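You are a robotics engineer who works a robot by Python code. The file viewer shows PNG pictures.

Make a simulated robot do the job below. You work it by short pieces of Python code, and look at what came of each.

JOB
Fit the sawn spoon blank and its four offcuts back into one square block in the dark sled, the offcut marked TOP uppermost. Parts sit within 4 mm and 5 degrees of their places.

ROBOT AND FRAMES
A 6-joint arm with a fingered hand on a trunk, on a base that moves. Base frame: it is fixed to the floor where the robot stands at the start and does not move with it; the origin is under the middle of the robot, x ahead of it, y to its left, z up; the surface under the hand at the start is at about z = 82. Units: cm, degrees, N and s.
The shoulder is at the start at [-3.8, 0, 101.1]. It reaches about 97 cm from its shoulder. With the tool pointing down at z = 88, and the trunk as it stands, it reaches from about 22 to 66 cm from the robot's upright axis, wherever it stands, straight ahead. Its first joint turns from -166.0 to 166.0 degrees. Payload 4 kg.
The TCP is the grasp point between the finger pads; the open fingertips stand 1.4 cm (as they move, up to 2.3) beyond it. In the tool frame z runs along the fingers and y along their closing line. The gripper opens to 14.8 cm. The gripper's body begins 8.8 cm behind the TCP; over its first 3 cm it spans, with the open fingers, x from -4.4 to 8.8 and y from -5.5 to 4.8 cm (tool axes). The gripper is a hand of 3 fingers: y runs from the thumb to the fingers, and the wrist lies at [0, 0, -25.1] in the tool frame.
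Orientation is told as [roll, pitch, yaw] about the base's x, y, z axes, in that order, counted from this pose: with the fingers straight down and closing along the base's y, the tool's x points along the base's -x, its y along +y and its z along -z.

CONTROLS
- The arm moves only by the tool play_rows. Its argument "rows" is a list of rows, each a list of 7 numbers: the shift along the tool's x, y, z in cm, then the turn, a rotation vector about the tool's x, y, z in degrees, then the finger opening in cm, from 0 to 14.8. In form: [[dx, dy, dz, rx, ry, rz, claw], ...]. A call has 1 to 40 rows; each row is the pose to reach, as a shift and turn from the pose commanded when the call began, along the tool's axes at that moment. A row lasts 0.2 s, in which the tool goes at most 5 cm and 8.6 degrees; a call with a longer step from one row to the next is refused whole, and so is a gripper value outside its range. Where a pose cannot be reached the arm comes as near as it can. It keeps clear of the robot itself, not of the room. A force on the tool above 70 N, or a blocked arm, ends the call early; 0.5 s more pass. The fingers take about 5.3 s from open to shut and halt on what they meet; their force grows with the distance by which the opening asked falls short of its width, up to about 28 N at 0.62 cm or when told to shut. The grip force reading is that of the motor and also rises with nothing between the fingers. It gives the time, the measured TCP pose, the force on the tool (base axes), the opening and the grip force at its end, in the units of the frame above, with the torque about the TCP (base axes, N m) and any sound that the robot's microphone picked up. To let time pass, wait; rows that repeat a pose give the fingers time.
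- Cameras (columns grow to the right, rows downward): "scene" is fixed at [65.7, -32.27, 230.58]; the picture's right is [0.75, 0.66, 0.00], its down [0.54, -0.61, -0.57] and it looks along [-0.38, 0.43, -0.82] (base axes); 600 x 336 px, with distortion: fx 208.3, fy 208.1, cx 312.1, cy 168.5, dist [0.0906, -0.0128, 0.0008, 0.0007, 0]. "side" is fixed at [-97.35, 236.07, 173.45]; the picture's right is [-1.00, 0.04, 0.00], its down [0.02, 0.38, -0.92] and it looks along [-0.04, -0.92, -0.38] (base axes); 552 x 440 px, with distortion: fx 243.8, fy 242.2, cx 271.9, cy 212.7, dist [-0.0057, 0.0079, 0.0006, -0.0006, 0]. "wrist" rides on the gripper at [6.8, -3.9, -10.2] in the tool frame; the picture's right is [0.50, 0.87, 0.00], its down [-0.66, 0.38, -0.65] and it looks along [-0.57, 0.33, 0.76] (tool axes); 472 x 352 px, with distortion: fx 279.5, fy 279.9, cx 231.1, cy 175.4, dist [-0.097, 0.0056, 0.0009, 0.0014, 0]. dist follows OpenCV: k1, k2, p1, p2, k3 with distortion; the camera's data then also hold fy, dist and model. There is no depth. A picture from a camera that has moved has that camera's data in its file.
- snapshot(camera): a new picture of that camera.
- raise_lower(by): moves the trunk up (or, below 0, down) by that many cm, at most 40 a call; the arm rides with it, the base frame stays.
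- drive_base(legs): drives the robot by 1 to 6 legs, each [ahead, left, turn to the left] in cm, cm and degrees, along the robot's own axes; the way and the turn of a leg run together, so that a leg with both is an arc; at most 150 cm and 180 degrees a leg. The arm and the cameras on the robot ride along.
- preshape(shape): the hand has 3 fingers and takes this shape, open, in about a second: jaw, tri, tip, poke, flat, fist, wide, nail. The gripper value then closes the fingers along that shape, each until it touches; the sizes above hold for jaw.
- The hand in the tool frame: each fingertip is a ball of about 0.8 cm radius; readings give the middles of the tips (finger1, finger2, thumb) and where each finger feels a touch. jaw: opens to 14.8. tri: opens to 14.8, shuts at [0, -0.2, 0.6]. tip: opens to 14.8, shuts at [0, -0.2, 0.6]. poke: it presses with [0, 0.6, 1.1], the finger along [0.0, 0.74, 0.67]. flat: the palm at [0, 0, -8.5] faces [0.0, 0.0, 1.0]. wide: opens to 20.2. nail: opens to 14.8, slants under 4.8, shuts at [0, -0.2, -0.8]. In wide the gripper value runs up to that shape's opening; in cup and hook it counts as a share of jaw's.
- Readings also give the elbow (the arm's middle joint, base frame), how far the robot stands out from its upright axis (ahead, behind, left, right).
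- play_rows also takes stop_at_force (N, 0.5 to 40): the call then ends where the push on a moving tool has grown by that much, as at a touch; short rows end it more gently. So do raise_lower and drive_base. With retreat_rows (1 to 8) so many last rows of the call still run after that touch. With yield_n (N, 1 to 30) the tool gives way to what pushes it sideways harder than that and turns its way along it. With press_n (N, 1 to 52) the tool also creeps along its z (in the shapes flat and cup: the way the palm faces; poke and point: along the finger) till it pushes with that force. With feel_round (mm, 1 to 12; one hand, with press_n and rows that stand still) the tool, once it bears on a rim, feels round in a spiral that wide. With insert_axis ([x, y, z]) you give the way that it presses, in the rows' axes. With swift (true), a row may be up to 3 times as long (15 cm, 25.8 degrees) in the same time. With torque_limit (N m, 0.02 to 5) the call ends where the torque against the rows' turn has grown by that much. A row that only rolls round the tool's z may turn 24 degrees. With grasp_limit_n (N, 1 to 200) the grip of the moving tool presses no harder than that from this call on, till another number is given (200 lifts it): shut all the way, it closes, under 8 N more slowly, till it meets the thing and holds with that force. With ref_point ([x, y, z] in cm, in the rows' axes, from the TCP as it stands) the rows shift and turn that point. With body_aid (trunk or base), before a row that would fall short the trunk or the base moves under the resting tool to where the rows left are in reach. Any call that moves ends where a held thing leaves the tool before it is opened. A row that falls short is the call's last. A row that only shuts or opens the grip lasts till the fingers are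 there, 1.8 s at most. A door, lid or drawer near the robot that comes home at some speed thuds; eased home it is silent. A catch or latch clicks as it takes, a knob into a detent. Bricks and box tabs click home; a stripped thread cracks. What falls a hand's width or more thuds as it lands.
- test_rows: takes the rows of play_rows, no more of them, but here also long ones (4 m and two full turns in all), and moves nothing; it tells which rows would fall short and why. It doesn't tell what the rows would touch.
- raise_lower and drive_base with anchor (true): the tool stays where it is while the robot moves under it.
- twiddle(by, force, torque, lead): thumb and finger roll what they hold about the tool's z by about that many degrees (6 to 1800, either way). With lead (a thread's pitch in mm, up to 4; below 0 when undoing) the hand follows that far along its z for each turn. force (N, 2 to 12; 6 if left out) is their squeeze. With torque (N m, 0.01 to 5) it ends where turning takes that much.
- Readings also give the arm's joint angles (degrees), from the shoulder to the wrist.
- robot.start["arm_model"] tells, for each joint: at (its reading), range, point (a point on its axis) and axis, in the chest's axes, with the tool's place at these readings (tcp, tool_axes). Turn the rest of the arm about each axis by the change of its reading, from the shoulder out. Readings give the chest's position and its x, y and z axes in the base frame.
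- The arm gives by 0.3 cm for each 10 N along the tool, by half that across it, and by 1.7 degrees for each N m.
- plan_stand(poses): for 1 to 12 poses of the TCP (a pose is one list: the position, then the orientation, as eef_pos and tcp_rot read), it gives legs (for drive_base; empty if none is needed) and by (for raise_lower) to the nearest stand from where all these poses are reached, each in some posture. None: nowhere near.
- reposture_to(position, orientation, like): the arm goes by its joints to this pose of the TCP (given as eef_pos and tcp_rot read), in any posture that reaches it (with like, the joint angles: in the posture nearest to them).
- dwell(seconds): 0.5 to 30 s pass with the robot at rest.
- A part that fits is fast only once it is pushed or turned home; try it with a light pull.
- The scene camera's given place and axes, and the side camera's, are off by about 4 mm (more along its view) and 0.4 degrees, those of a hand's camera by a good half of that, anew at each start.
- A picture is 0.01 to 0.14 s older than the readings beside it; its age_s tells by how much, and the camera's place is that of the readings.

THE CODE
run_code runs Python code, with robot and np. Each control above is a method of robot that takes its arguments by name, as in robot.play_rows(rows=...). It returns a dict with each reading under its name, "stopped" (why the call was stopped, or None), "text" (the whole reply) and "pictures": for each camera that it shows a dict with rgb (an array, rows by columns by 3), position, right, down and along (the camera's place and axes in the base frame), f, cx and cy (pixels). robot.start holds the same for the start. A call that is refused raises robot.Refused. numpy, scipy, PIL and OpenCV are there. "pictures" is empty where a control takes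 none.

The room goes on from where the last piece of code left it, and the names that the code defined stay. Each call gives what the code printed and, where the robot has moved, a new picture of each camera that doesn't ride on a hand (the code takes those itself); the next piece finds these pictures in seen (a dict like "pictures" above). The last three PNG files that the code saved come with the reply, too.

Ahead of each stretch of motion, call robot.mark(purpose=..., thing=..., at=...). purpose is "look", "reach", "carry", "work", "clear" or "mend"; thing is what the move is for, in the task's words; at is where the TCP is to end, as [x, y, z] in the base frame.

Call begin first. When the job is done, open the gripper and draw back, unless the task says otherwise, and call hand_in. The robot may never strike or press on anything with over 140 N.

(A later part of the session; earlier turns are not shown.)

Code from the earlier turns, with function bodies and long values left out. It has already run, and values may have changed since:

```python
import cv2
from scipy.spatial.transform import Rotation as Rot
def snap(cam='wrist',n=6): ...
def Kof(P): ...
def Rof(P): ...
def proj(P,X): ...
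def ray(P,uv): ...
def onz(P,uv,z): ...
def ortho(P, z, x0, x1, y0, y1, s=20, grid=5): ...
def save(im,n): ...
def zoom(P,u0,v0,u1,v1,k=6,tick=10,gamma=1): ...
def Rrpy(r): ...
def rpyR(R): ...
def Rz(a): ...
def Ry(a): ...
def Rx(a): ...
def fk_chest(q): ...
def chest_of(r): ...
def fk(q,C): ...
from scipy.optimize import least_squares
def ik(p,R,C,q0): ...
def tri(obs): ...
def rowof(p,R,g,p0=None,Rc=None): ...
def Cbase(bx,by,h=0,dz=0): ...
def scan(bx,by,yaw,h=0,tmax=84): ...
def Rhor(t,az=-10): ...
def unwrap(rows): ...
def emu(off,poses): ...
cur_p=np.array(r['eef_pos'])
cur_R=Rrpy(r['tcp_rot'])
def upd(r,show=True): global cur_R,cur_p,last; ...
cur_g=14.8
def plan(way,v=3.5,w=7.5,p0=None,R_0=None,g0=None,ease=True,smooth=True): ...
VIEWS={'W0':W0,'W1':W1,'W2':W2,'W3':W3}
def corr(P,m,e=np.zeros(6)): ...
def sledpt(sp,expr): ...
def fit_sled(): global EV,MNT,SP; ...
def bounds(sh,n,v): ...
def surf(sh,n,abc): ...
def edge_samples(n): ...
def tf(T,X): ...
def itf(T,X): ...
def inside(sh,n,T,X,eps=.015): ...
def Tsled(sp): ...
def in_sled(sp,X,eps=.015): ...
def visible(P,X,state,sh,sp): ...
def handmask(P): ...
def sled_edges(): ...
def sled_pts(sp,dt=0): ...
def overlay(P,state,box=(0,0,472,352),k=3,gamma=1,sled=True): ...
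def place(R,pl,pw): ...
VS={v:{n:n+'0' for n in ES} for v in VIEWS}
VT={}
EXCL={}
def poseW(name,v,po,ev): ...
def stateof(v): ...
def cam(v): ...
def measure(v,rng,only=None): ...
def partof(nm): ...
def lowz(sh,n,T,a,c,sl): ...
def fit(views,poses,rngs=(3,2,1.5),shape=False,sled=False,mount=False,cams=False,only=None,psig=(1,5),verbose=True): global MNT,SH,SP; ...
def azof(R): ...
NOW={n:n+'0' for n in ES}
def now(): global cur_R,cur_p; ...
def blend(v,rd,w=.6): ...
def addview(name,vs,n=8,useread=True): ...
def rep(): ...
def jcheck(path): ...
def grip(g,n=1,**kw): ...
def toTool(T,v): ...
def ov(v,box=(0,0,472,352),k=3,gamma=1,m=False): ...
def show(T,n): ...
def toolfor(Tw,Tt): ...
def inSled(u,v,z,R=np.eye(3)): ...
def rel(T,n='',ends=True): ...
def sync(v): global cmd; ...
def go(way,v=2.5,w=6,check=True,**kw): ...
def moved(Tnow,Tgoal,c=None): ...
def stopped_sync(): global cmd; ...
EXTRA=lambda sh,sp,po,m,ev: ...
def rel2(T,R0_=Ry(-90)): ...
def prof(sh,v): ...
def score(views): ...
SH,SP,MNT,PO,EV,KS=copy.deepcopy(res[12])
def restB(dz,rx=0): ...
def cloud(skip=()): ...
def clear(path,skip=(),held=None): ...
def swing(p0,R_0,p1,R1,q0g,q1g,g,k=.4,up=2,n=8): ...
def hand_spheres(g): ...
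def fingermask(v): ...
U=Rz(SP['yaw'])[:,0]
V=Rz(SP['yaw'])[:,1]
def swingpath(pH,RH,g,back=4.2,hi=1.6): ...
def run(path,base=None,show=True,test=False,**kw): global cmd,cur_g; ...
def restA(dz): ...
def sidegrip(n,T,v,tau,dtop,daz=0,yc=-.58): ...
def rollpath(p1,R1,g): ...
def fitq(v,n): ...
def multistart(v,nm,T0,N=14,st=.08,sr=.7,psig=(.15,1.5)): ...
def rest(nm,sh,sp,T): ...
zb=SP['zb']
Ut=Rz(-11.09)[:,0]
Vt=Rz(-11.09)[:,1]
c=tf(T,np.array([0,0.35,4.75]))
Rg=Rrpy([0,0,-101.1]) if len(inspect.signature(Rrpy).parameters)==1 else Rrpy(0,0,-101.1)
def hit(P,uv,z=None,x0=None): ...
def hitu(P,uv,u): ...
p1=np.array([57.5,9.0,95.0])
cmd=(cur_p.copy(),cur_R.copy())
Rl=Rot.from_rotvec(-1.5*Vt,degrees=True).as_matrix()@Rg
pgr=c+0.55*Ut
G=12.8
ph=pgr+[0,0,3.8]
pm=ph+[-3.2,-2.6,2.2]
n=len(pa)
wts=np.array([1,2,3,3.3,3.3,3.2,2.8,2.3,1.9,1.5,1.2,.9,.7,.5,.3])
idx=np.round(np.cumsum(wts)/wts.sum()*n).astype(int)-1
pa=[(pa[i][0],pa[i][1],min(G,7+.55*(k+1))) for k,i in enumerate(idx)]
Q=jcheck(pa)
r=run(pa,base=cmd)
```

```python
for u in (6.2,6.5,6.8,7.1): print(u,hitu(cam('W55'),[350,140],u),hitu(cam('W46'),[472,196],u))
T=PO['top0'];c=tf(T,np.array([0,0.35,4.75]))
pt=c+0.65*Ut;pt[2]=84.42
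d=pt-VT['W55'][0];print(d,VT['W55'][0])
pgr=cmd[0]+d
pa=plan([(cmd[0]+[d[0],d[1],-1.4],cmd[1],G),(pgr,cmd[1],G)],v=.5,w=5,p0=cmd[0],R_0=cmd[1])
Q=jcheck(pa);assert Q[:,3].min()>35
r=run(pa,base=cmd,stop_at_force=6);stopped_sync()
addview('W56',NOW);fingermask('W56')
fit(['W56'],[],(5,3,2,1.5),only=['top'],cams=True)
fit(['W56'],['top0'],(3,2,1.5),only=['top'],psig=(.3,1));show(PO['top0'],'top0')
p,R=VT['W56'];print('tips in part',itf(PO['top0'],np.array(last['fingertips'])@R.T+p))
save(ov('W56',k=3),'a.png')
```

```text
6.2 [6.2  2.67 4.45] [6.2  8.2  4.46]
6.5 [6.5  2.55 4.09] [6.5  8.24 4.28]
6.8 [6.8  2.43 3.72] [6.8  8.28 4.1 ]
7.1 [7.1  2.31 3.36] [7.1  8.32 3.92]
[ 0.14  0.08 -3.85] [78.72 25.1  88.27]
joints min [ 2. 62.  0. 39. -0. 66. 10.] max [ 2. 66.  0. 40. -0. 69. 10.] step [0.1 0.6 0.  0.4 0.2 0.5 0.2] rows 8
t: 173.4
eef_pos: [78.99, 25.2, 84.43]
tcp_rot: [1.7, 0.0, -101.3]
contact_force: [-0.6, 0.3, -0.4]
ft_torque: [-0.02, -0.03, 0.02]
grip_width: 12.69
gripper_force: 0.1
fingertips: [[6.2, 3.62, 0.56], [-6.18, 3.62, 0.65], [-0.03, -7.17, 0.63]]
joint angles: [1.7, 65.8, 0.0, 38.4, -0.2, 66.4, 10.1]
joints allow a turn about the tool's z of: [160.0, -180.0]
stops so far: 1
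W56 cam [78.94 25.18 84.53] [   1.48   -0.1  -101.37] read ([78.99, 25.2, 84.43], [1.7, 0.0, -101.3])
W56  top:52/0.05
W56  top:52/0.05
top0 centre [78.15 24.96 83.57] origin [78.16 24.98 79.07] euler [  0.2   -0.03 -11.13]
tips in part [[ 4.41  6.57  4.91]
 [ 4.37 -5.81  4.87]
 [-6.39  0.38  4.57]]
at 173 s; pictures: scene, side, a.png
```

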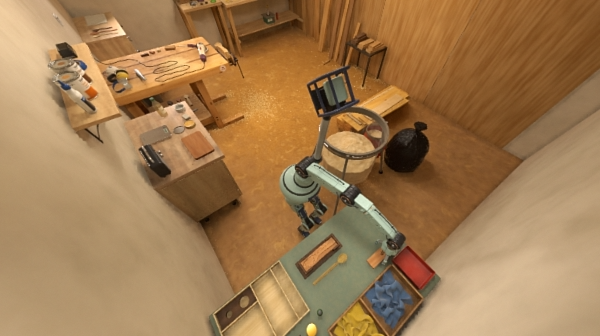

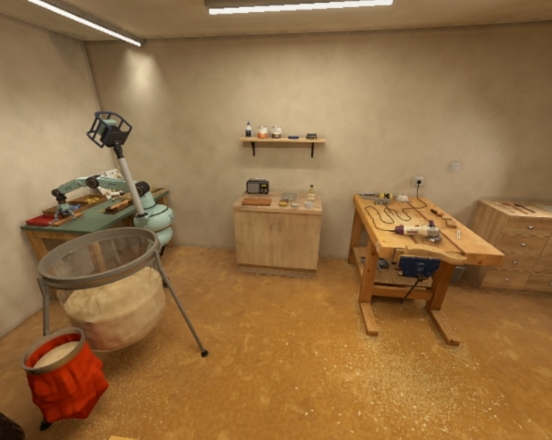

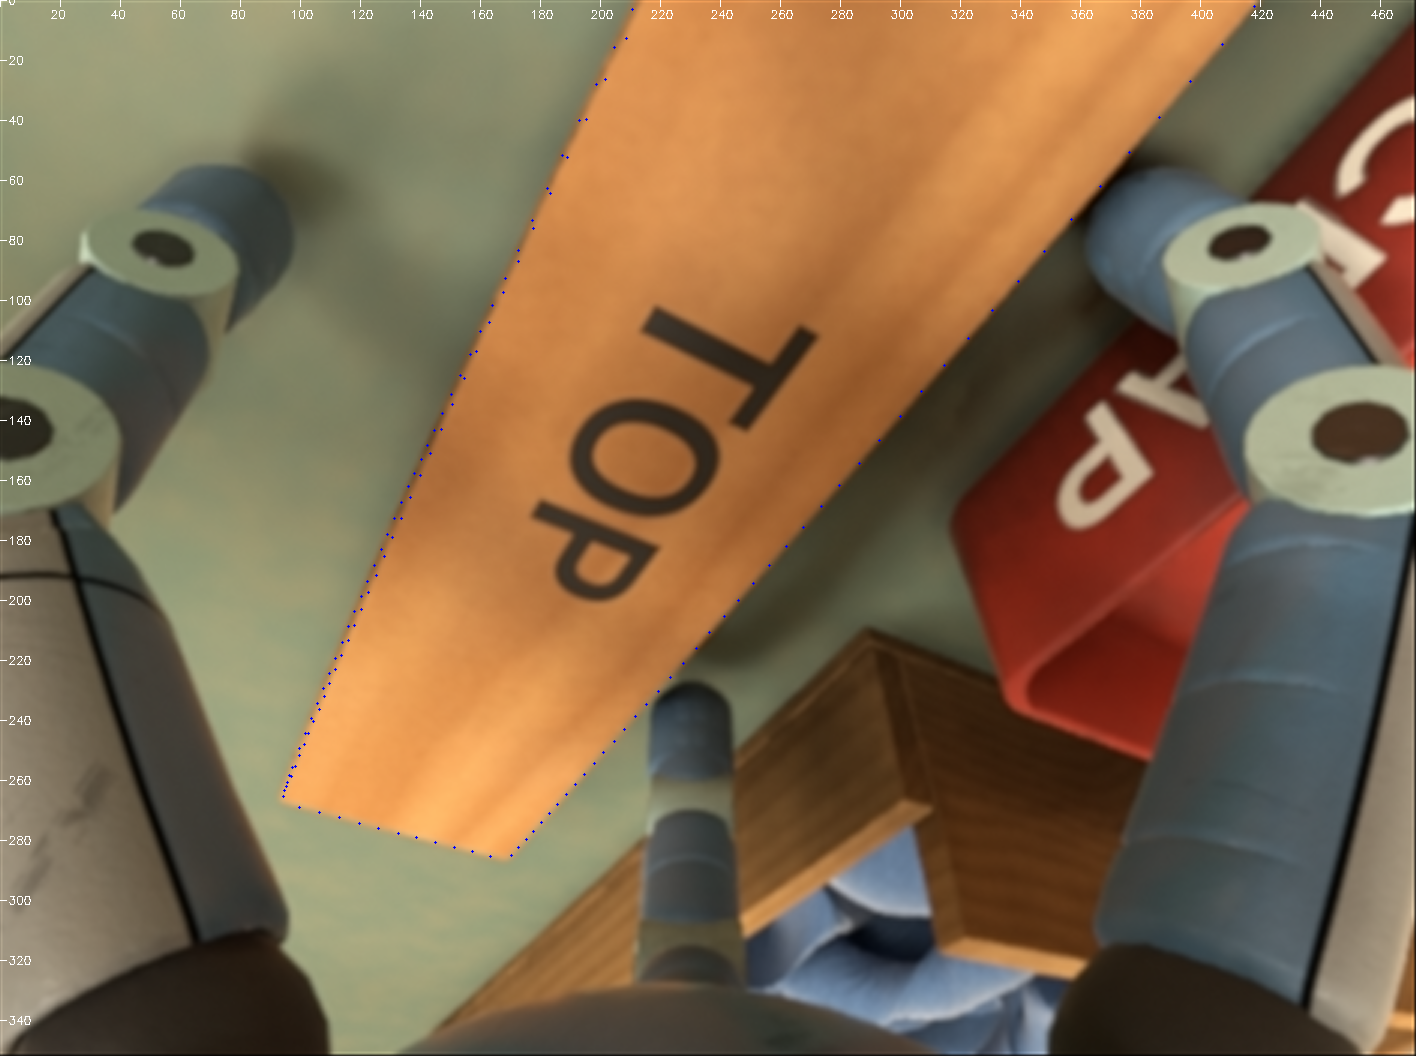

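```python
p0,R0_=cmd;p0=p0+[0,0,-.06]
gs=[12.2,11.6,11.0,10.4,9.8,9.3,8.8,8.3,7.9,7.55,7.2,7.2,7.2,7.2]
r=run([(p0,R0_,g) for g in gs],base=cmd,grasp_limit_n=12);stopped_sync()
addview('W57',NOW);fingermask('W57')
save(ov('W57',k=3),'a.png')
```

```text
t: 177.6
eef_pos: [79.08, 25.09, 84.51]
tcp_rot: [1.7, 0.0, -101.3]
contact_force: [0.2, -0.8, -0.1]
mean force: [0.16, -0.06, -0.35]
ft_torque: [-0.01, 0.0, -0.02]
grip_width: 7.38
gripper_force: 0.1
fingertips: [[3.33, 2.3, 0.54], [-3.27, 2.27, 0.53], [-0.09, -4.96, 0.65]]
touch: [[3.23, 1.59, 0.48], [-3.32, 1.63, 0.46], [-0.03, -4.21, 0.66]]
joint angles: [1.7, 65.8, 0.0, 38.7, -0.2, 66.2, 10.1]
joints allow a turn about the tool's z of: [160.0, -180.0]
stops so far: 1
W57 cam [78.81 25.04 84.32] [   1.42   -0.12 -101.34] read ([79.08, 25.09, 84.51], [1.7, 0.0, -101.3])
at 178 s; pictures: scene, side, a.png
```

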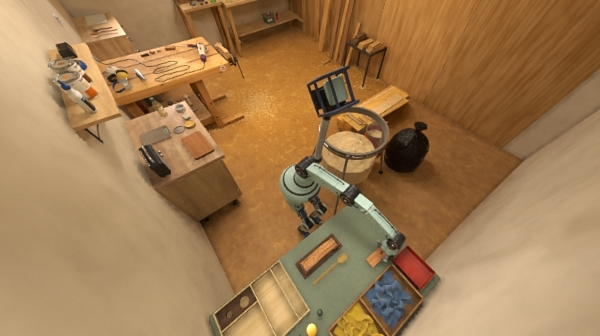

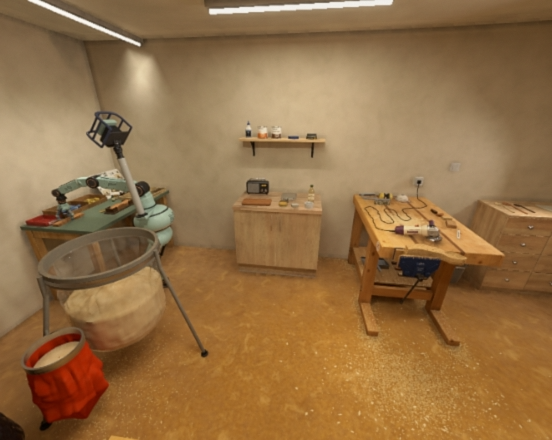

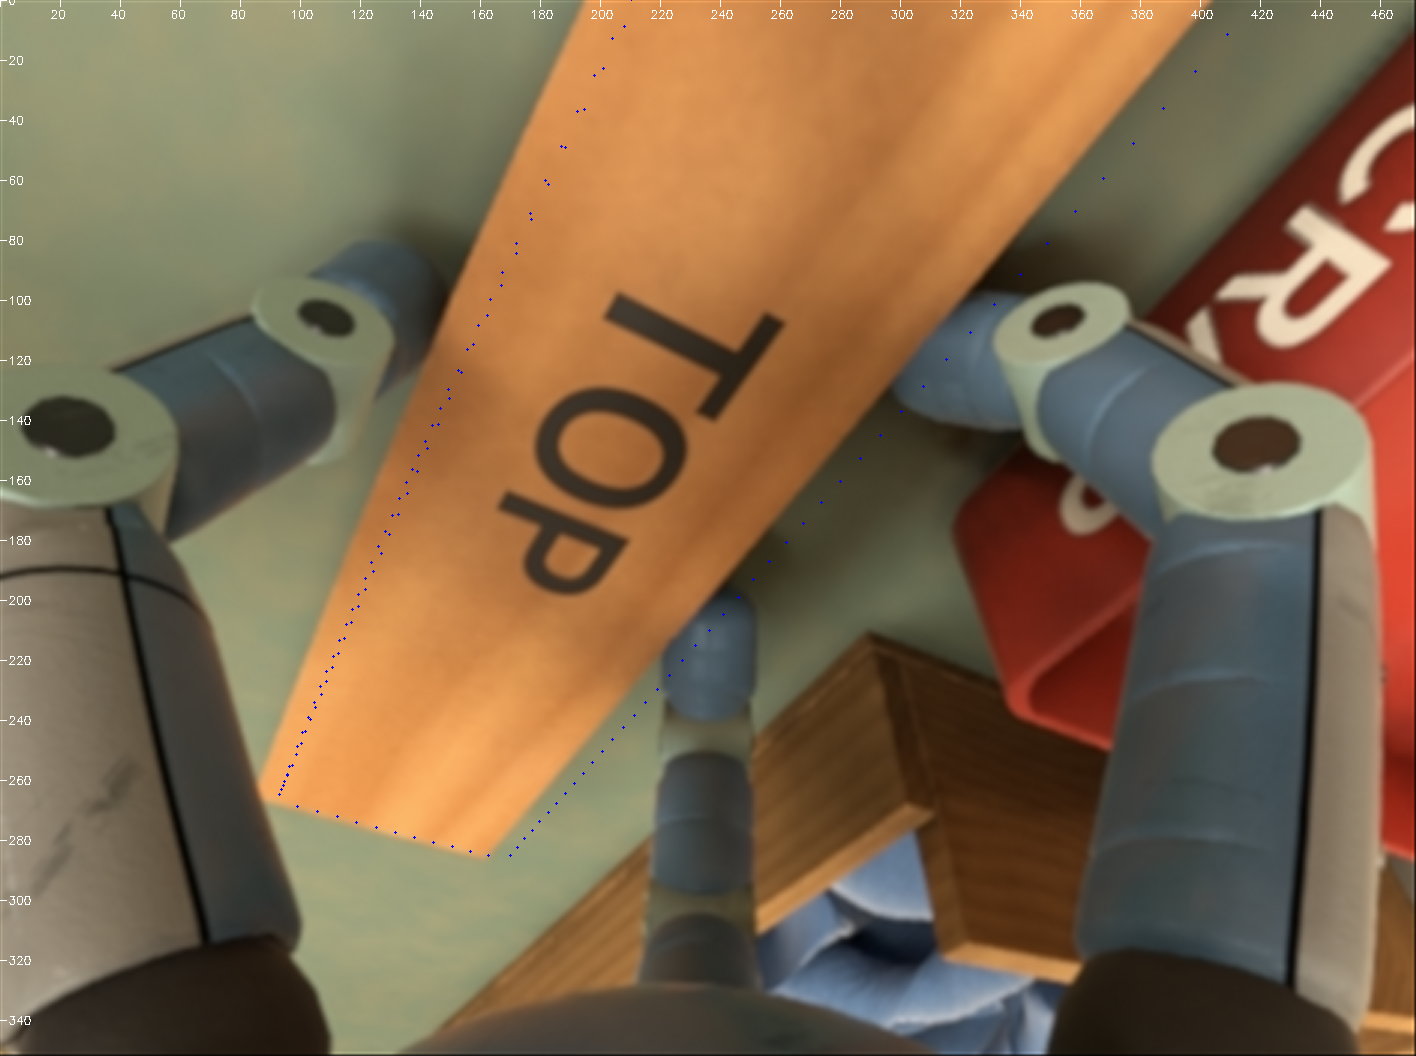

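```python
r=grip(6.8,2);stopped_sync()
addview('W58',NOW);fingermask('W58')
T=PO['top0'];PO['top@a']=toTool((T[0]-.7*Ut,T[1]),'W58');NOW['top']='top@a';VS['W58']['top']='top@a'
fit(['W58'],['top@a'],(8,5,3,2,1.5),only=['top'],psig=(.5,2));show(stateof('W58')['top'],'top')
print(tf(PO['top@a'],np.array([0,0,5.41])))
save(ov('W58',k=3),'a.png')
```

```text
t: 178.7
eef_pos: [79.09, 25.08, 84.52]
tcp_rot: [1.5, -0.2, -101.2]
contact_force: [1.3, 0.7, -0.1]
mean force: [0.37, -0.12, 0.14]
ft_torque: [0.03, 0.03, 0.01]
grip_width: 6.81
gripper_force: 1.9
fingertips: [[2.6, 1.97, 0.59], [-2.57, 2.01, 0.51], [-0.09, -4.96, 0.65]]
touch: [[2.6, 1.41, 0.56], [-2.6, 1.45, 0.47], [-0.04, -4.46, 0.57]]
joint angles: [1.7, 65.8, 0.0, 38.6, -0.2, 66.3, 10.1]
joints allow a turn about the tool's z of: [160.0, -180.0]
stops so far: 1
W58 cam [78.82 25.04 84.33] [   1.39   -0.12 -101.34] read ([79.09, 25.08, 84.52], [1.5, -0.2, -101.2])
W58  top:69/0.05
top centre [77.53 25.08 83.66] origin [77.53 25.08 79.16] euler [  0.05   0.02 -11.22]
[-0.27 -1.42 -0.16]
at 179 s; pictures: scene, side, a.png
```

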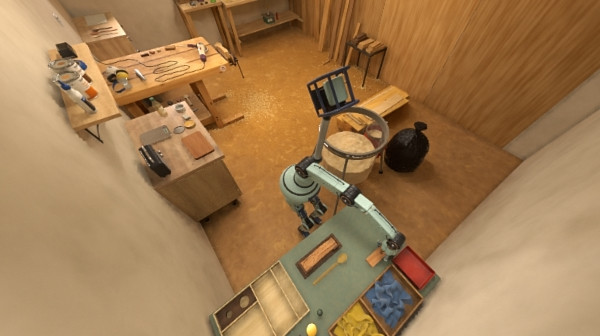

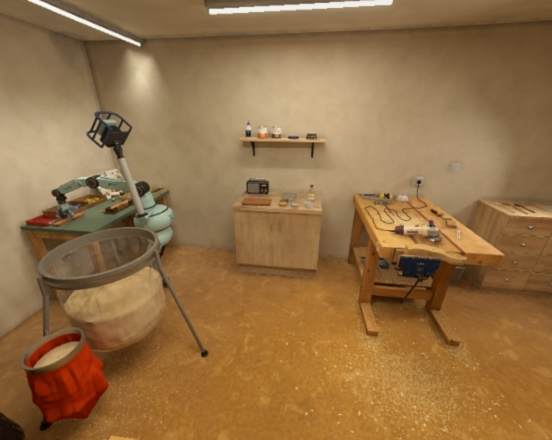

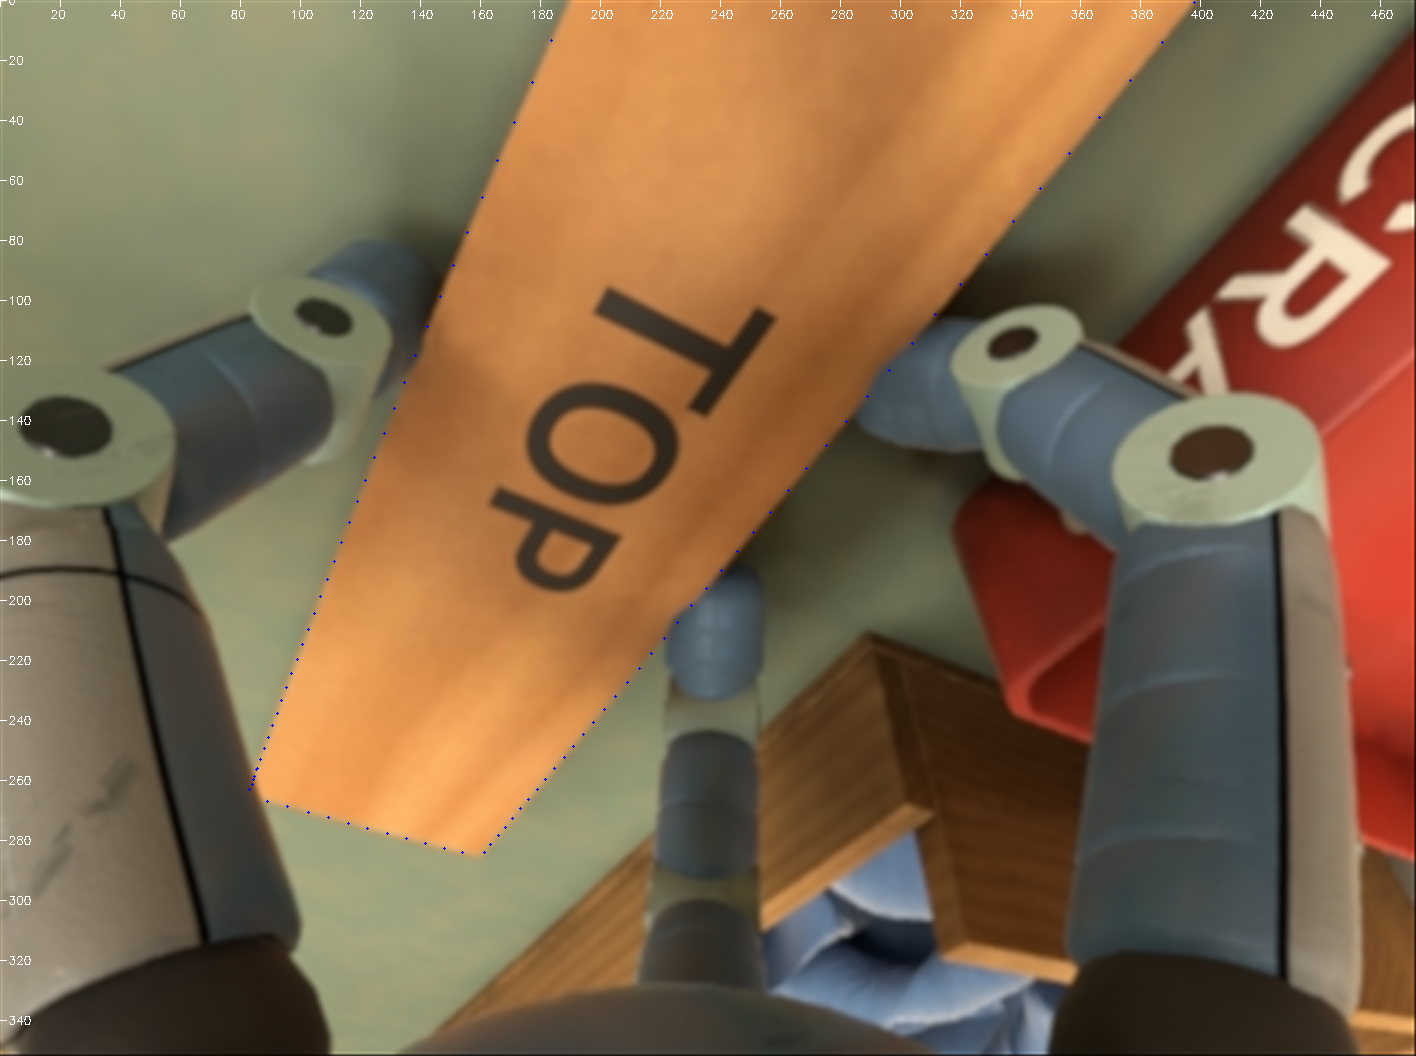

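```python
r=grip(6.2,2);stopped_sync()
addview('W59',NOW);fingermask('W59')
PO['top@b']=PO['top@a'];NOW['top']='top@b';VS['W59']['top']='top@b'
fit(['W59'],['top@b'],(8,5,3,2,1.5),only=['top'],psig=(.5,2));show(stateof('W59')['top'],'top')
print(tf(PO['top@b'],np.array([0,0,5.41])))
save(ov('W59',k=3),'a.png')
```

```text
t: 179.5
eef_pos: [79.05, 25.09, 84.51]
tcp_rot: [1.5, -0.2, -101.2]
contact_force: [0.2, -0.2, -0.5]
mean force: [0.42, 0.02, 0.05]
ft_torque: [0.03, 0.07, 0.02]
grip_width: 6.72
gripper_force: 11.7
fingertips: [[2.52, 1.93, 0.48], [-2.5, 1.92, 0.4], [-0.09, -4.96, 0.65]]
touch: [[2.5, 1.42, 0.42], [-2.55, 1.38, 0.42], [0.02, -4.4, 0.62]]
joint angles: [1.7, 65.8, 0.0, 38.6, -0.2, 66.4, 10.1]
joints allow a turn about the tool's z of: [160.0, -180.0]
stops so far: 1
W59 cam [78.78 25.05 84.33] [   1.31   -0.12 -101.34] read ([79.05, 25.09, 84.51], [1.5, -0.2, -101.2])
W59  top:67/0.06
top centre [77.43 25.12 83.7 ] origin [77.48 25.12 79.2 ] euler [  0.01  -0.58 -11.23]
[-0.24 -1.49 -0.21]
at 180 s; pictures: scene, side, a.png
```

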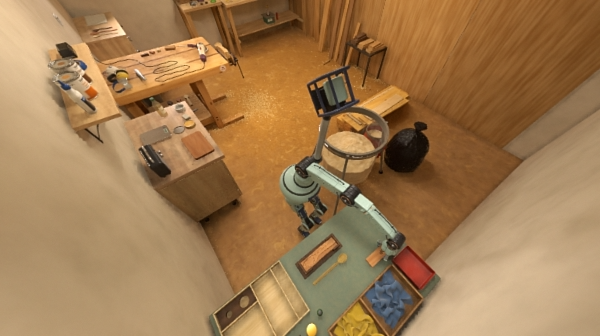

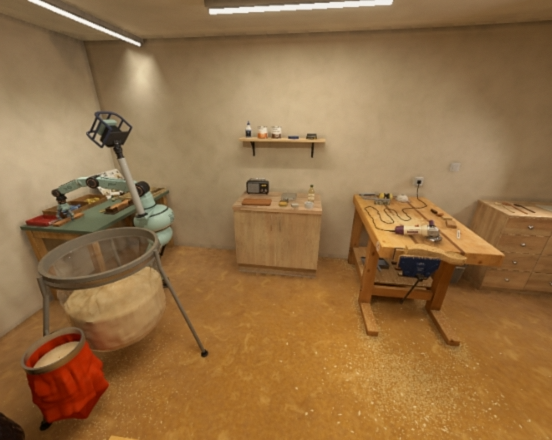

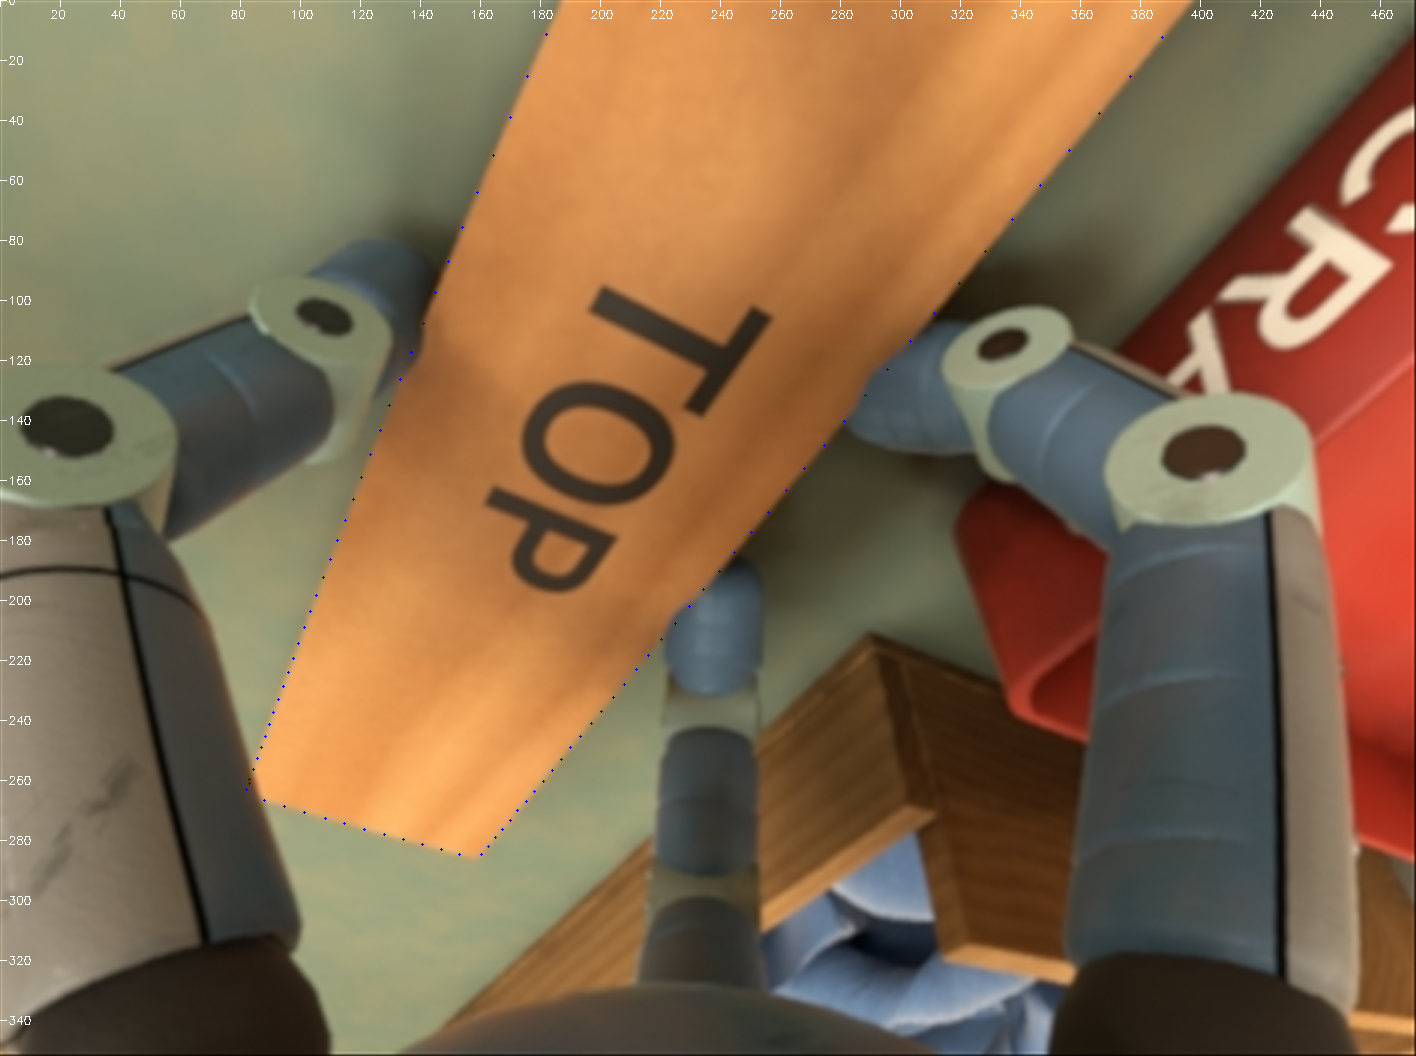

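```python
Tg=inSled(0.02,-0.05,zb+2.6)
ph,Rh=toolfor(Tg,PO['top@b']);print(ph,rpyR(Rh))
robot.mark(purpose='carry',thing='offcut marked TOP',at=[float(a) for a in ph-[0,0,2.5]])
p0,R0_=cmd;g=cur_g
dirn=(ph-p0);dirn[2]=0;dirn/=np.linalg.norm(dirn)
way=[(p0+[-.15,0,1.5],R0_,g),(p0+dirn*4+[0,0,6],R0_,g),(p0+dirn*16+[0,0,9],Rh,g),(ph-dirn*3+[0,0,1.5],Rh,g),(ph,Rh,g)]
pa=plan(way,v=.15,w=5,p0=p0,R_0=R0_,ease=False)
n=len(pa);wts=np.array([.4,.7,1,1.4,1.8,2.2,2.6,3,3.2,3.3,3.3,3.3,3.3,3.2,3,2.6,2.1,1.6,1.1,.7,.4]);idx=np.round(np.cumsum(wts)/wts.sum()*n).astype(int)-1
pa=[pa[i] for i in idx]
Q=jcheck(pa);print(np.array([a[0] for a in pa]).round(1))
o=clear(pa,skip=('top',),held='top@b')
assert Q[:,3].min()>36 and min(o['held-sled'])>1
r=run(pa,base=cmd);stopped_sync()
PO['top@c']=PO['top@b'];NOW['top']='top@c'
addview('W60',NOW);fingermask('W60')
fit(['W60'],['top@c'],(5,3,2,1.5),only=['top'],psig=(.3,1.5))
fit(['W60'],[],(4,3,2,1.5),cams=True,only=['sled'])
print(tf(PO['top@c'],np.array([0,0,5.41])));rel(stateof('W60')['top'],'top');print(EV['W60'])
save(ov('W60',k=3),'a.png')
```

```text
[49.45 -4.7  91.16] [   0.85   -0.17 -100.71]
joints min [  2.  30.   0.  39.  -0.  41. -33.] max [ 39.  66.   0. 100.   8.  67.  10.] step [3.5 4.  0.  6.4 0.8 2.4 4.1] rows 21
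[[78.9 25.3 84.8]
 [78.8 25.3 85.6]
 [78.6 25.3 86.5]
 [78.2 24.8 87.7]
 [77.2 23.7 89.3]
 [76.  22.3 90.5]
 [74.3 20.5 91.5]
 [72.1 18.3 92.5]
 [69.7 15.9 93.1]
 [67.3 13.4 93.3]
 [64.8 11.  93.3]
 [62.4  8.5 93.3]
 [59.9  6.  93.2]
 [57.5  3.5 93.1]
 [55.2  1.2 93. ]
 [53.4 -0.7 92.8]
 [52.  -2.1 92.7]
 [50.8 -3.3 92.4]
 [50.2 -3.9 91.8]
 [49.7 -4.4 91.4]
 [49.4 -4.7 91.2]]
bot min 4.06 at 20 end 4.06
blank min 2.79 at 20 end 2.79
A min 2.55 at 20 end 2.55
B min 2.27 at 20 end 2.27
sled min 4.13 at 13 end 5.01
table min 1.30 at 0 end 7.70
held-bot min 4.27 at 20 end 4.27
held-blank min 2.49 at 20 end 2.49
held-A min 2.48 at 20 end 2.48
held-B min 2.49 at 20 end 2.49
held-sled min 1.33 at 20 end 1.33
held-table min 0.46 at 0 end 6.83
t: 184.0
eef_pos: [49.31, -4.83, 91.02]
tcp_rot: [0.9, -0.1, -100.8]
contact_force: [-0.6, 0.4, -1.9]
ft_torque: [0.01, -0.02, 0.04]
grip_width: 6.85
gripper_force: 12.4
fingertips: [[2.62, 1.68, 0.43], [-2.49, 1.75, 0.34], [-0.02, -5.1, 0.56]]
touch: [[2.61, 1.21, 0.4], [-2.54, 1.23, 0.39], [0.03, -4.58, 0.53]]
joint angles: [38.8, 31.6, 0.0, 100.3, 7.9, 41.4, -33.2]
joints allow a turn about the tool's z of: [200.0, -140.0]
stops so far: 1
W60 cam [49.11 -4.98 91.17] [   0.9    -0.01 -100.78] read ([49.31, -4.83, 91.02], [0.9, -0.1, -100.8])
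W60  top:66/0.09
W60  sled:18/0.13
[-0.19 -1.68 -0.18]
top in sled: origin [-0.3  -0.22  2.48] euler [-0.15 -0.51  0.11]
[-0.    0.01 -0.01 -0.02 -0.    0.  ]
at 184 s; pictures: scene, side, a.png
```

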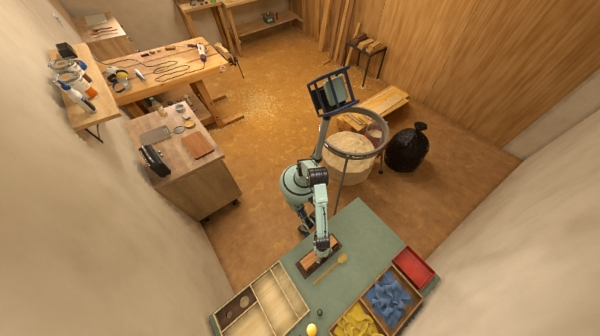

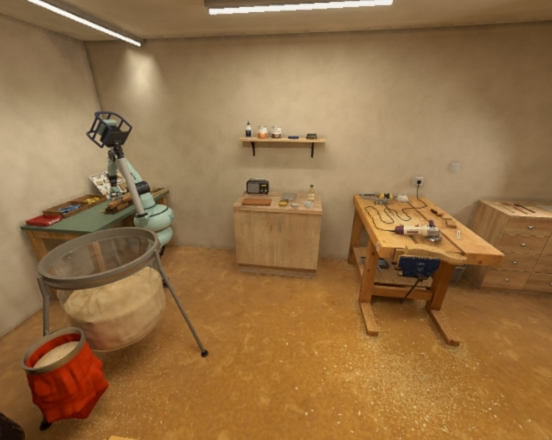

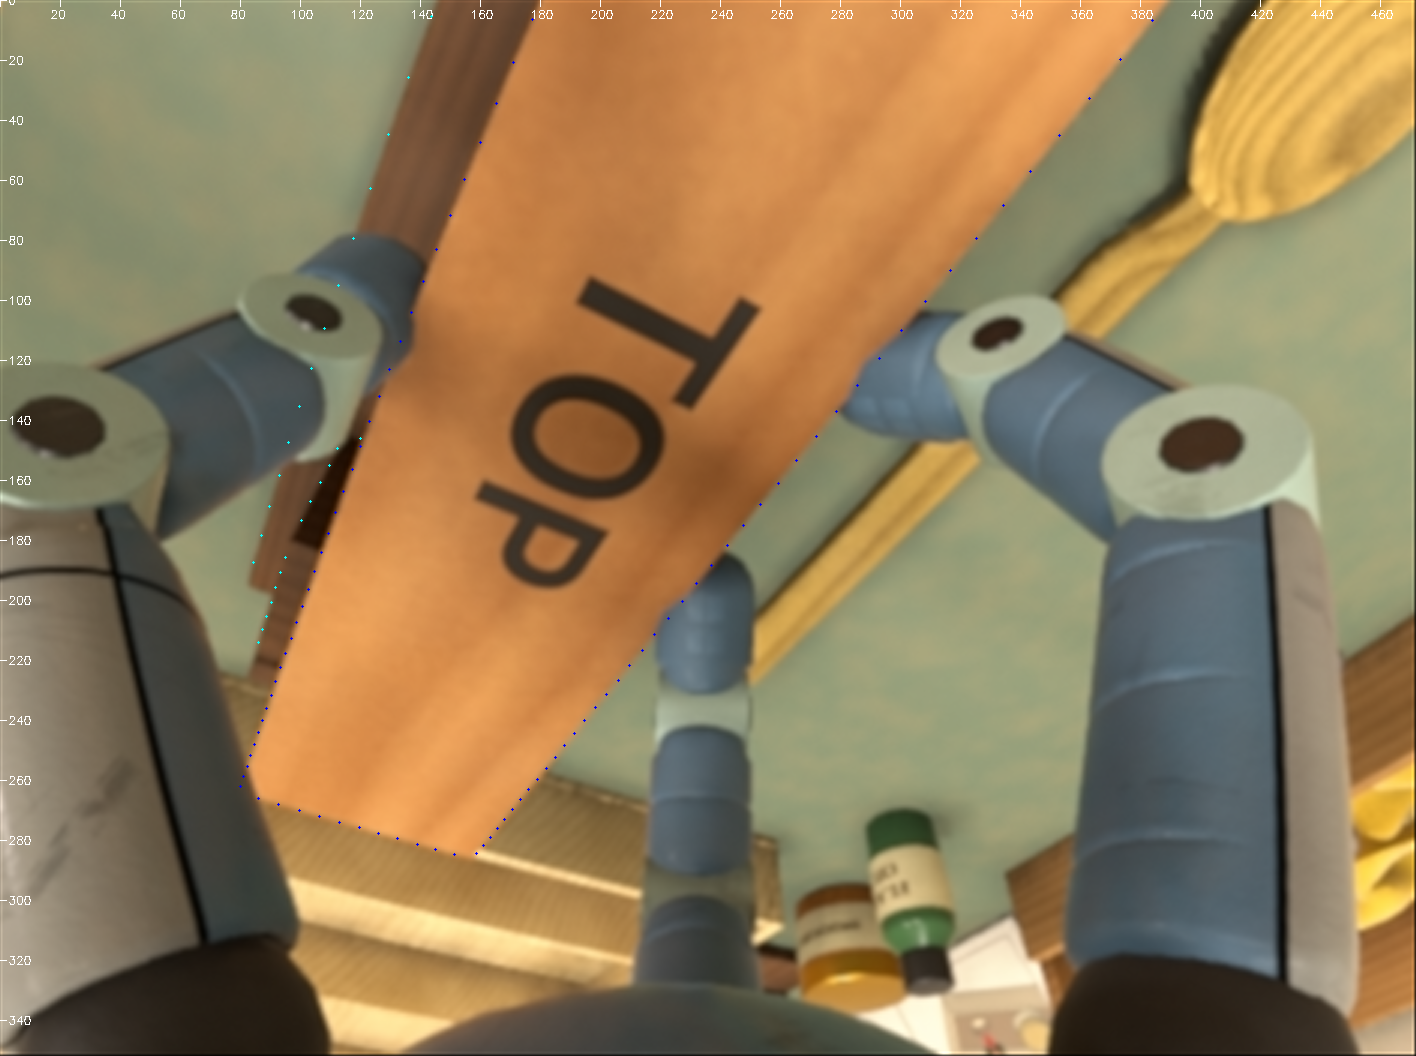

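```python
def hp(P):
    a=np.log(P['rgb'].astype(np.float32)+5);a=a[...,0]-a[...,1]
    return cv2.GaussianBlur(a,(0,0),1.2)-cv2.GaussianBlur(a,(0,0),5)
def tablemask(v):
    a=VIEWS[v]['rgb'].astype(np.float32);a=cv2.GaussianBlur(a,(0,0),1)
    m=((a[...,1]>a[...,0]*.95)&(a[...,1]>a[...,2]*1.1)&(a[...,1]>90)).astype(np.uint8)
    for poly in EXCL[v]: cv2.fillPoly(m,[np.array(poly,np.int32)],0)
    m[270:]=0
    return cv2.erode(m,np.ones((17,17),np.uint8))
def rays(P,uv):
    K=np.array([[P['f'],0,P['cx']],[0,P.get('fy',P['f']),P['cy']],[0,0,1]])
    n=cv2.undistortPoints(uv.reshape(-1,1,2).astype(np.float64),K,np.array(P['dist'])).reshape(-1,2)
    return n[:,:1]*np.array(P['right'])+n[:,1:]*np.array(P['down'])+np.array(P['along'])
from scipy.ndimage import map_coordinates
def texreg(v,refs,apply=True):
    P=cam(v);m=tablemask(v);yy,xx=np.nonzero(m[::2,::2]);uv=np.c_[xx,yy]*2.
    d=rays(P,uv);X=np.array(P['position'])+d*((82-P['position'][2])/d[:,2:3]);I=hp(VIEWS[v]);outs=[]
    for rf in refs:
        u2=proj(cam(rf),X);m2=tablemask(rf);ok=(u2[:,0]>6)&(u2[:,0]<465)&(u2[:,1]>6)&(u2[:,1]<345)&(uv[:,0]>6)&(uv[:,0]<465)&(uv[:,1]>6)
        ok[ok]=m2[u2[ok,1].astype(int),u2[ok,0].astype(int)]>0
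        J=map_coordinates(hp(VIEWS[rf]),u2[ok].T[::-1],order=1);sg=J.std()
        def f(e):
            u=proj(corr(VIEWS[v],MNT,e),X[ok]);z=(map_coordinates(I,u.T[::-1],order=1,mode='nearest')-J)/(sg*.6)
            return np.r_[np.sign(z)*np.sqrt(np.log1p(z*z))*.5,e[:3]/.15,e[3:]/.12]
        s=least_squares(f,EV[v]+1e-3,diff_step=None,jac=lambda e:np.stack([(f(e+.01*np.eye(6)[i])-f(e-.01*np.eye(6)[i]))/.02 for i in range(6)],1))
        u=proj(corr(VIEWS[v],MNT,s.x),X[ok]);cc=np.corrcoef(map_coordinates(I,u.T[::-1],order=1,mode='nearest'),J)[0,1]
        old=EV[v];EV[v]=s.x;print(rf,ok.sum(),'corr %.2f'%cc,s.x.round(2),np.sqrt(np.diag(np.linalg.inv(s.jac.T@s.jac))).round(2));rel(stateof(v)['top'],'  top');EV[v]=old;outs.append(s.x)
    if apply: EV[v]=np.mean(outs,0)
texreg('W60',['W53','W52','W50','W49','W45'])
rel(stateof('W60')['top'],'top')
```

```text
W53 3053 corr 0.98 [ 0.01  0.08 -0.    0.   -0.02 -0.04] [0.04 0.03 0.02 0.08 0.07 0.04]
  top in sled: origin [-0.3  -0.16  2.49] euler [-0.17 -0.5   0.16]
W52 2924 corr 0.97 [ 0.    0.    0.05 -0.04 -0.03 -0.03] [0.04 0.03 0.02 0.08 0.08 0.05]
  top in sled: origin [-0.3  -0.22  2.53] euler [-0.13 -0.48  0.15]
W50 3023 corr 0.98 [-0.01 -0.02  0.01  0.03 -0.    0.02] [0.04 0.03 0.02 0.07 0.08 0.04]
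  top in sled: origin [-0.31 -0.27  2.5 ] euler [-0.19 -0.52  0.1 ]
W49 3372 corr 0.97 [ 0.01  0.08  0.05 -0.04 -0.02 -0.04] [0.04 0.03 0.02 0.06 0.07 0.04]
  top in sled: origin [-0.3  -0.15  2.53] euler [-0.13 -0.49  0.15]
W45 482 corr 0.86 [ 0.06 -0.03 -0.03 -0.    0.02 -0.03] [0.06 0.05 0.05 0.11 0.1  0.08]
  top in sled: origin [-0.22 -0.25  2.45] euler [-0.15 -0.54  0.14]
top in sled: origin [-0.29 -0.21  2.5 ] euler [-0.15 -0.51  0.14]
at 184 s; pictures: none, as the robot has not moved
```

```python
Tn=stateof('W60')['top']
pg,Rg2=moved(Tn,inSled(0.02,-0.06,zb+1.5));print(pg-cmd[0])
pm=pg+[0,0,.4]
pa=plan([(pm,Rg2,cur_g),(pg,Rg2,cur_g)],v=.3,w=.6,p0=cmd[0],R_0=cmd[1],ease=False)
r=run(pa,base=cmd,stop_at_force=4);stopped_sync()
def topview(v,nm,refs=('W53','W52','W49')):
    PO[nm]=PO[NOW['top']];NOW['top']=nm
    addview(v,NOW);fingermask(v)
    fit([v],[nm],(5,3,2,1.5),only=['top'],psig=(.3,1.5))
    print(tf(PO[nm],np.array([0,0,5.41])))
    texreg(v,refs);rel(stateof(v)['top'],'top');save(ov(v,k=3),'a.png')
topview('W61','top@d')
```

```text
[ 0.37  0.06 -1.02]
t: 185.2
eef_pos: [49.83, -4.78, 90.11]
tcp_rot: [0.6, 0.2, -100.8]
contact_force: [-0.4, -0.5, -2.6]
ft_torque: [-0.04, -0.03, -0.01]
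grip_width: 6.84
gripper_force: 12.3
fingertips: [[2.55, 1.71, 0.52], [-2.49, 1.75, 0.34], [-0.02, -5.1, 0.56]]
touch: [[2.64, 1.15, 0.42], [-2.56, 1.29, 0.37], [-0.01, -4.63, 0.56]]
joint angles: [38.3, 33.2, 0.0, 99.3, 7.9, 41.2, -32.8]
joints allow a turn about the tool's z of: [200.0, -140.0]
stops so far: 1
W61 cam [49.63 -4.75 90.16] [   0.43    0.23 -100.86] read ([49.83, -4.78, 90.11], [0.6, 0.2, -100.8])
W61  top:43/0.06
[-0.2  -1.67 -0.18]
W53 3008 corr 0.98 [-0.06  0.07 -0.05  0.02 -0.05 -0.06] [0.04 0.03 0.02 0.07 0.08 0.05]
  top in sled: origin [0.08 0.04 1.49] euler [-0.02  0.1   0.11]
W52 2804 corr 0.97 [-0.06 -0.01  0.   -0.05 -0.05 -0.04] [0.04 0.03 0.02 0.08 0.08 0.05]
  top in sled: origin [ 0.08 -0.03  1.54] euler [0.05 0.12 0.09]
W49 3182 corr 0.97 [-0.07  0.06 -0.01 -0.03 -0.01 -0.05] [0.04 0.02 0.02 0.06 0.08 0.04]
  top in sled: origin [0.07 0.04 1.52] euler [0.05 0.08 0.11]
top in sled: origin [0.08 0.02 1.52] euler [0.03 0.1  0.1 ]
at 185 s; pictures: scene, side, a.png
```

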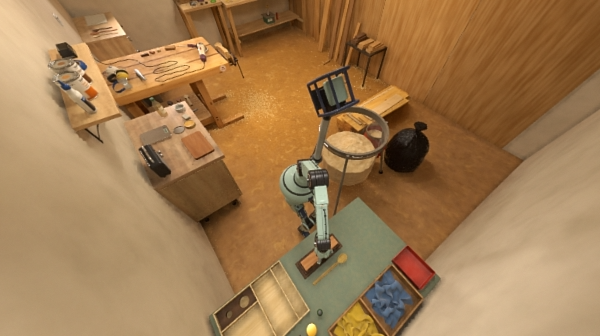

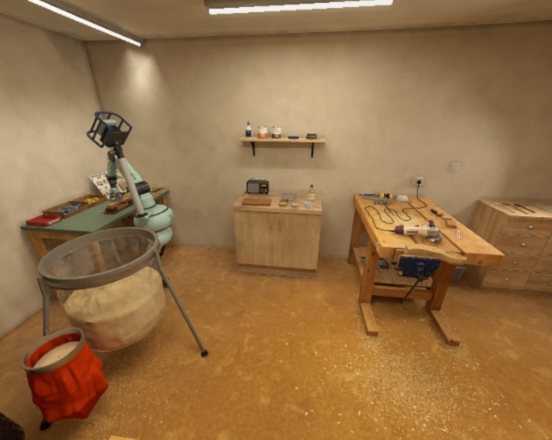

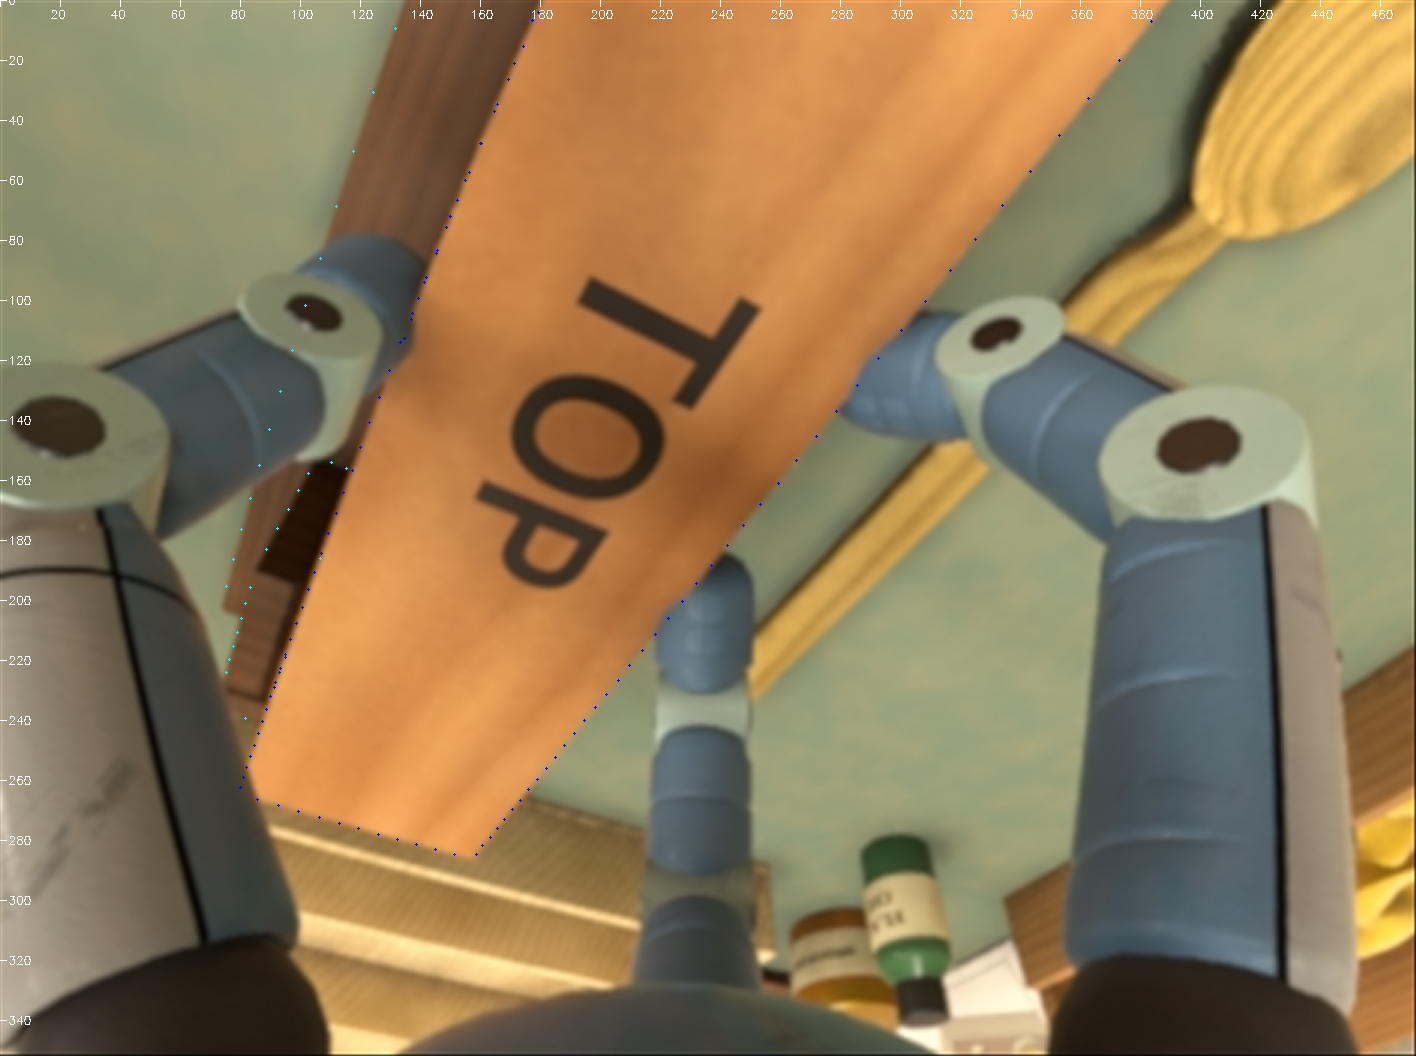

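```python
p0,R0_=cmd;d=-.07*U-.09*V
pa=plan([(p0+d+[0,0,-.2],R0_,cur_g),(p0+d+[0,0,-1.52],R0_,cur_g)],v=.2,w=.6,p0=p0,R_0=R0_,ease=False)
r=run(pa,base=cmd,stop_at_force=4);stopped_sync()
topview('W62','top@e')
```

```text
t: 187.2
eef_pos: [49.75, -4.71, 88.64]
tcp_rot: [0.6, 0.1, -100.8]
contact_force: [-0.8, -0.2, 0.8]
ft_torque: [-0.01, 0.01, -0.02]
grip_width: 6.84
gripper_force: 11.8
fingertips: [[2.55, 1.71, 0.52], [-2.49, 1.75, 0.34], [-0.02, -5.1, 0.56]]
touch: [[2.63, 1.19, 0.55], [-2.56, 1.2, 0.34], [0.0, -4.5, 0.55]]
joint angles: [38.2, 34.7, 0.0, 99.5, 8.2, 39.5, -33.0]
joints allow a turn about the tool's z of: [200.0, -140.0]
stops so far: 1
W62 cam [49.63 -4.78 88.69] [   0.51    0.23 -100.88] read ([49.75, -4.71, 88.64], [0.6, 0.1, -100.8])
W62  top:42/0.08
[-0.21 -1.67 -0.2 ]
W53 3225 corr 0.98 [-0.07  0.02 -0.02  0.   -0.05 -0.07] [0.03 0.02 0.02 0.07 0.07 0.04]
  top in sled: origin [ 0.03 -0.02  0.07] euler [-0.2  -0.01  0.13]
W52 2919 corr 0.97 [-0.08 -0.05  0.03 -0.03 -0.05 -0.04] [0.04 0.03 0.02 0.07 0.08 0.05]
  top in sled: origin [ 0.03 -0.08  0.11] euler [-0.17 -0.01  0.11]
W49 3268 corr 0.96 [-0.06  0.02  0.03 -0.04 -0.05 -0.04] [0.03 0.02 0.02 0.06 0.07 0.04]
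  top in sled: origin [ 0.03 -0.    0.11] euler [-0.16 -0.    0.1 ]
top in sled: origin [ 0.03 -0.03  0.1 ] euler [-0.18 -0.01  0.11]
at 187 s; pictures: scene, side, a.png
```

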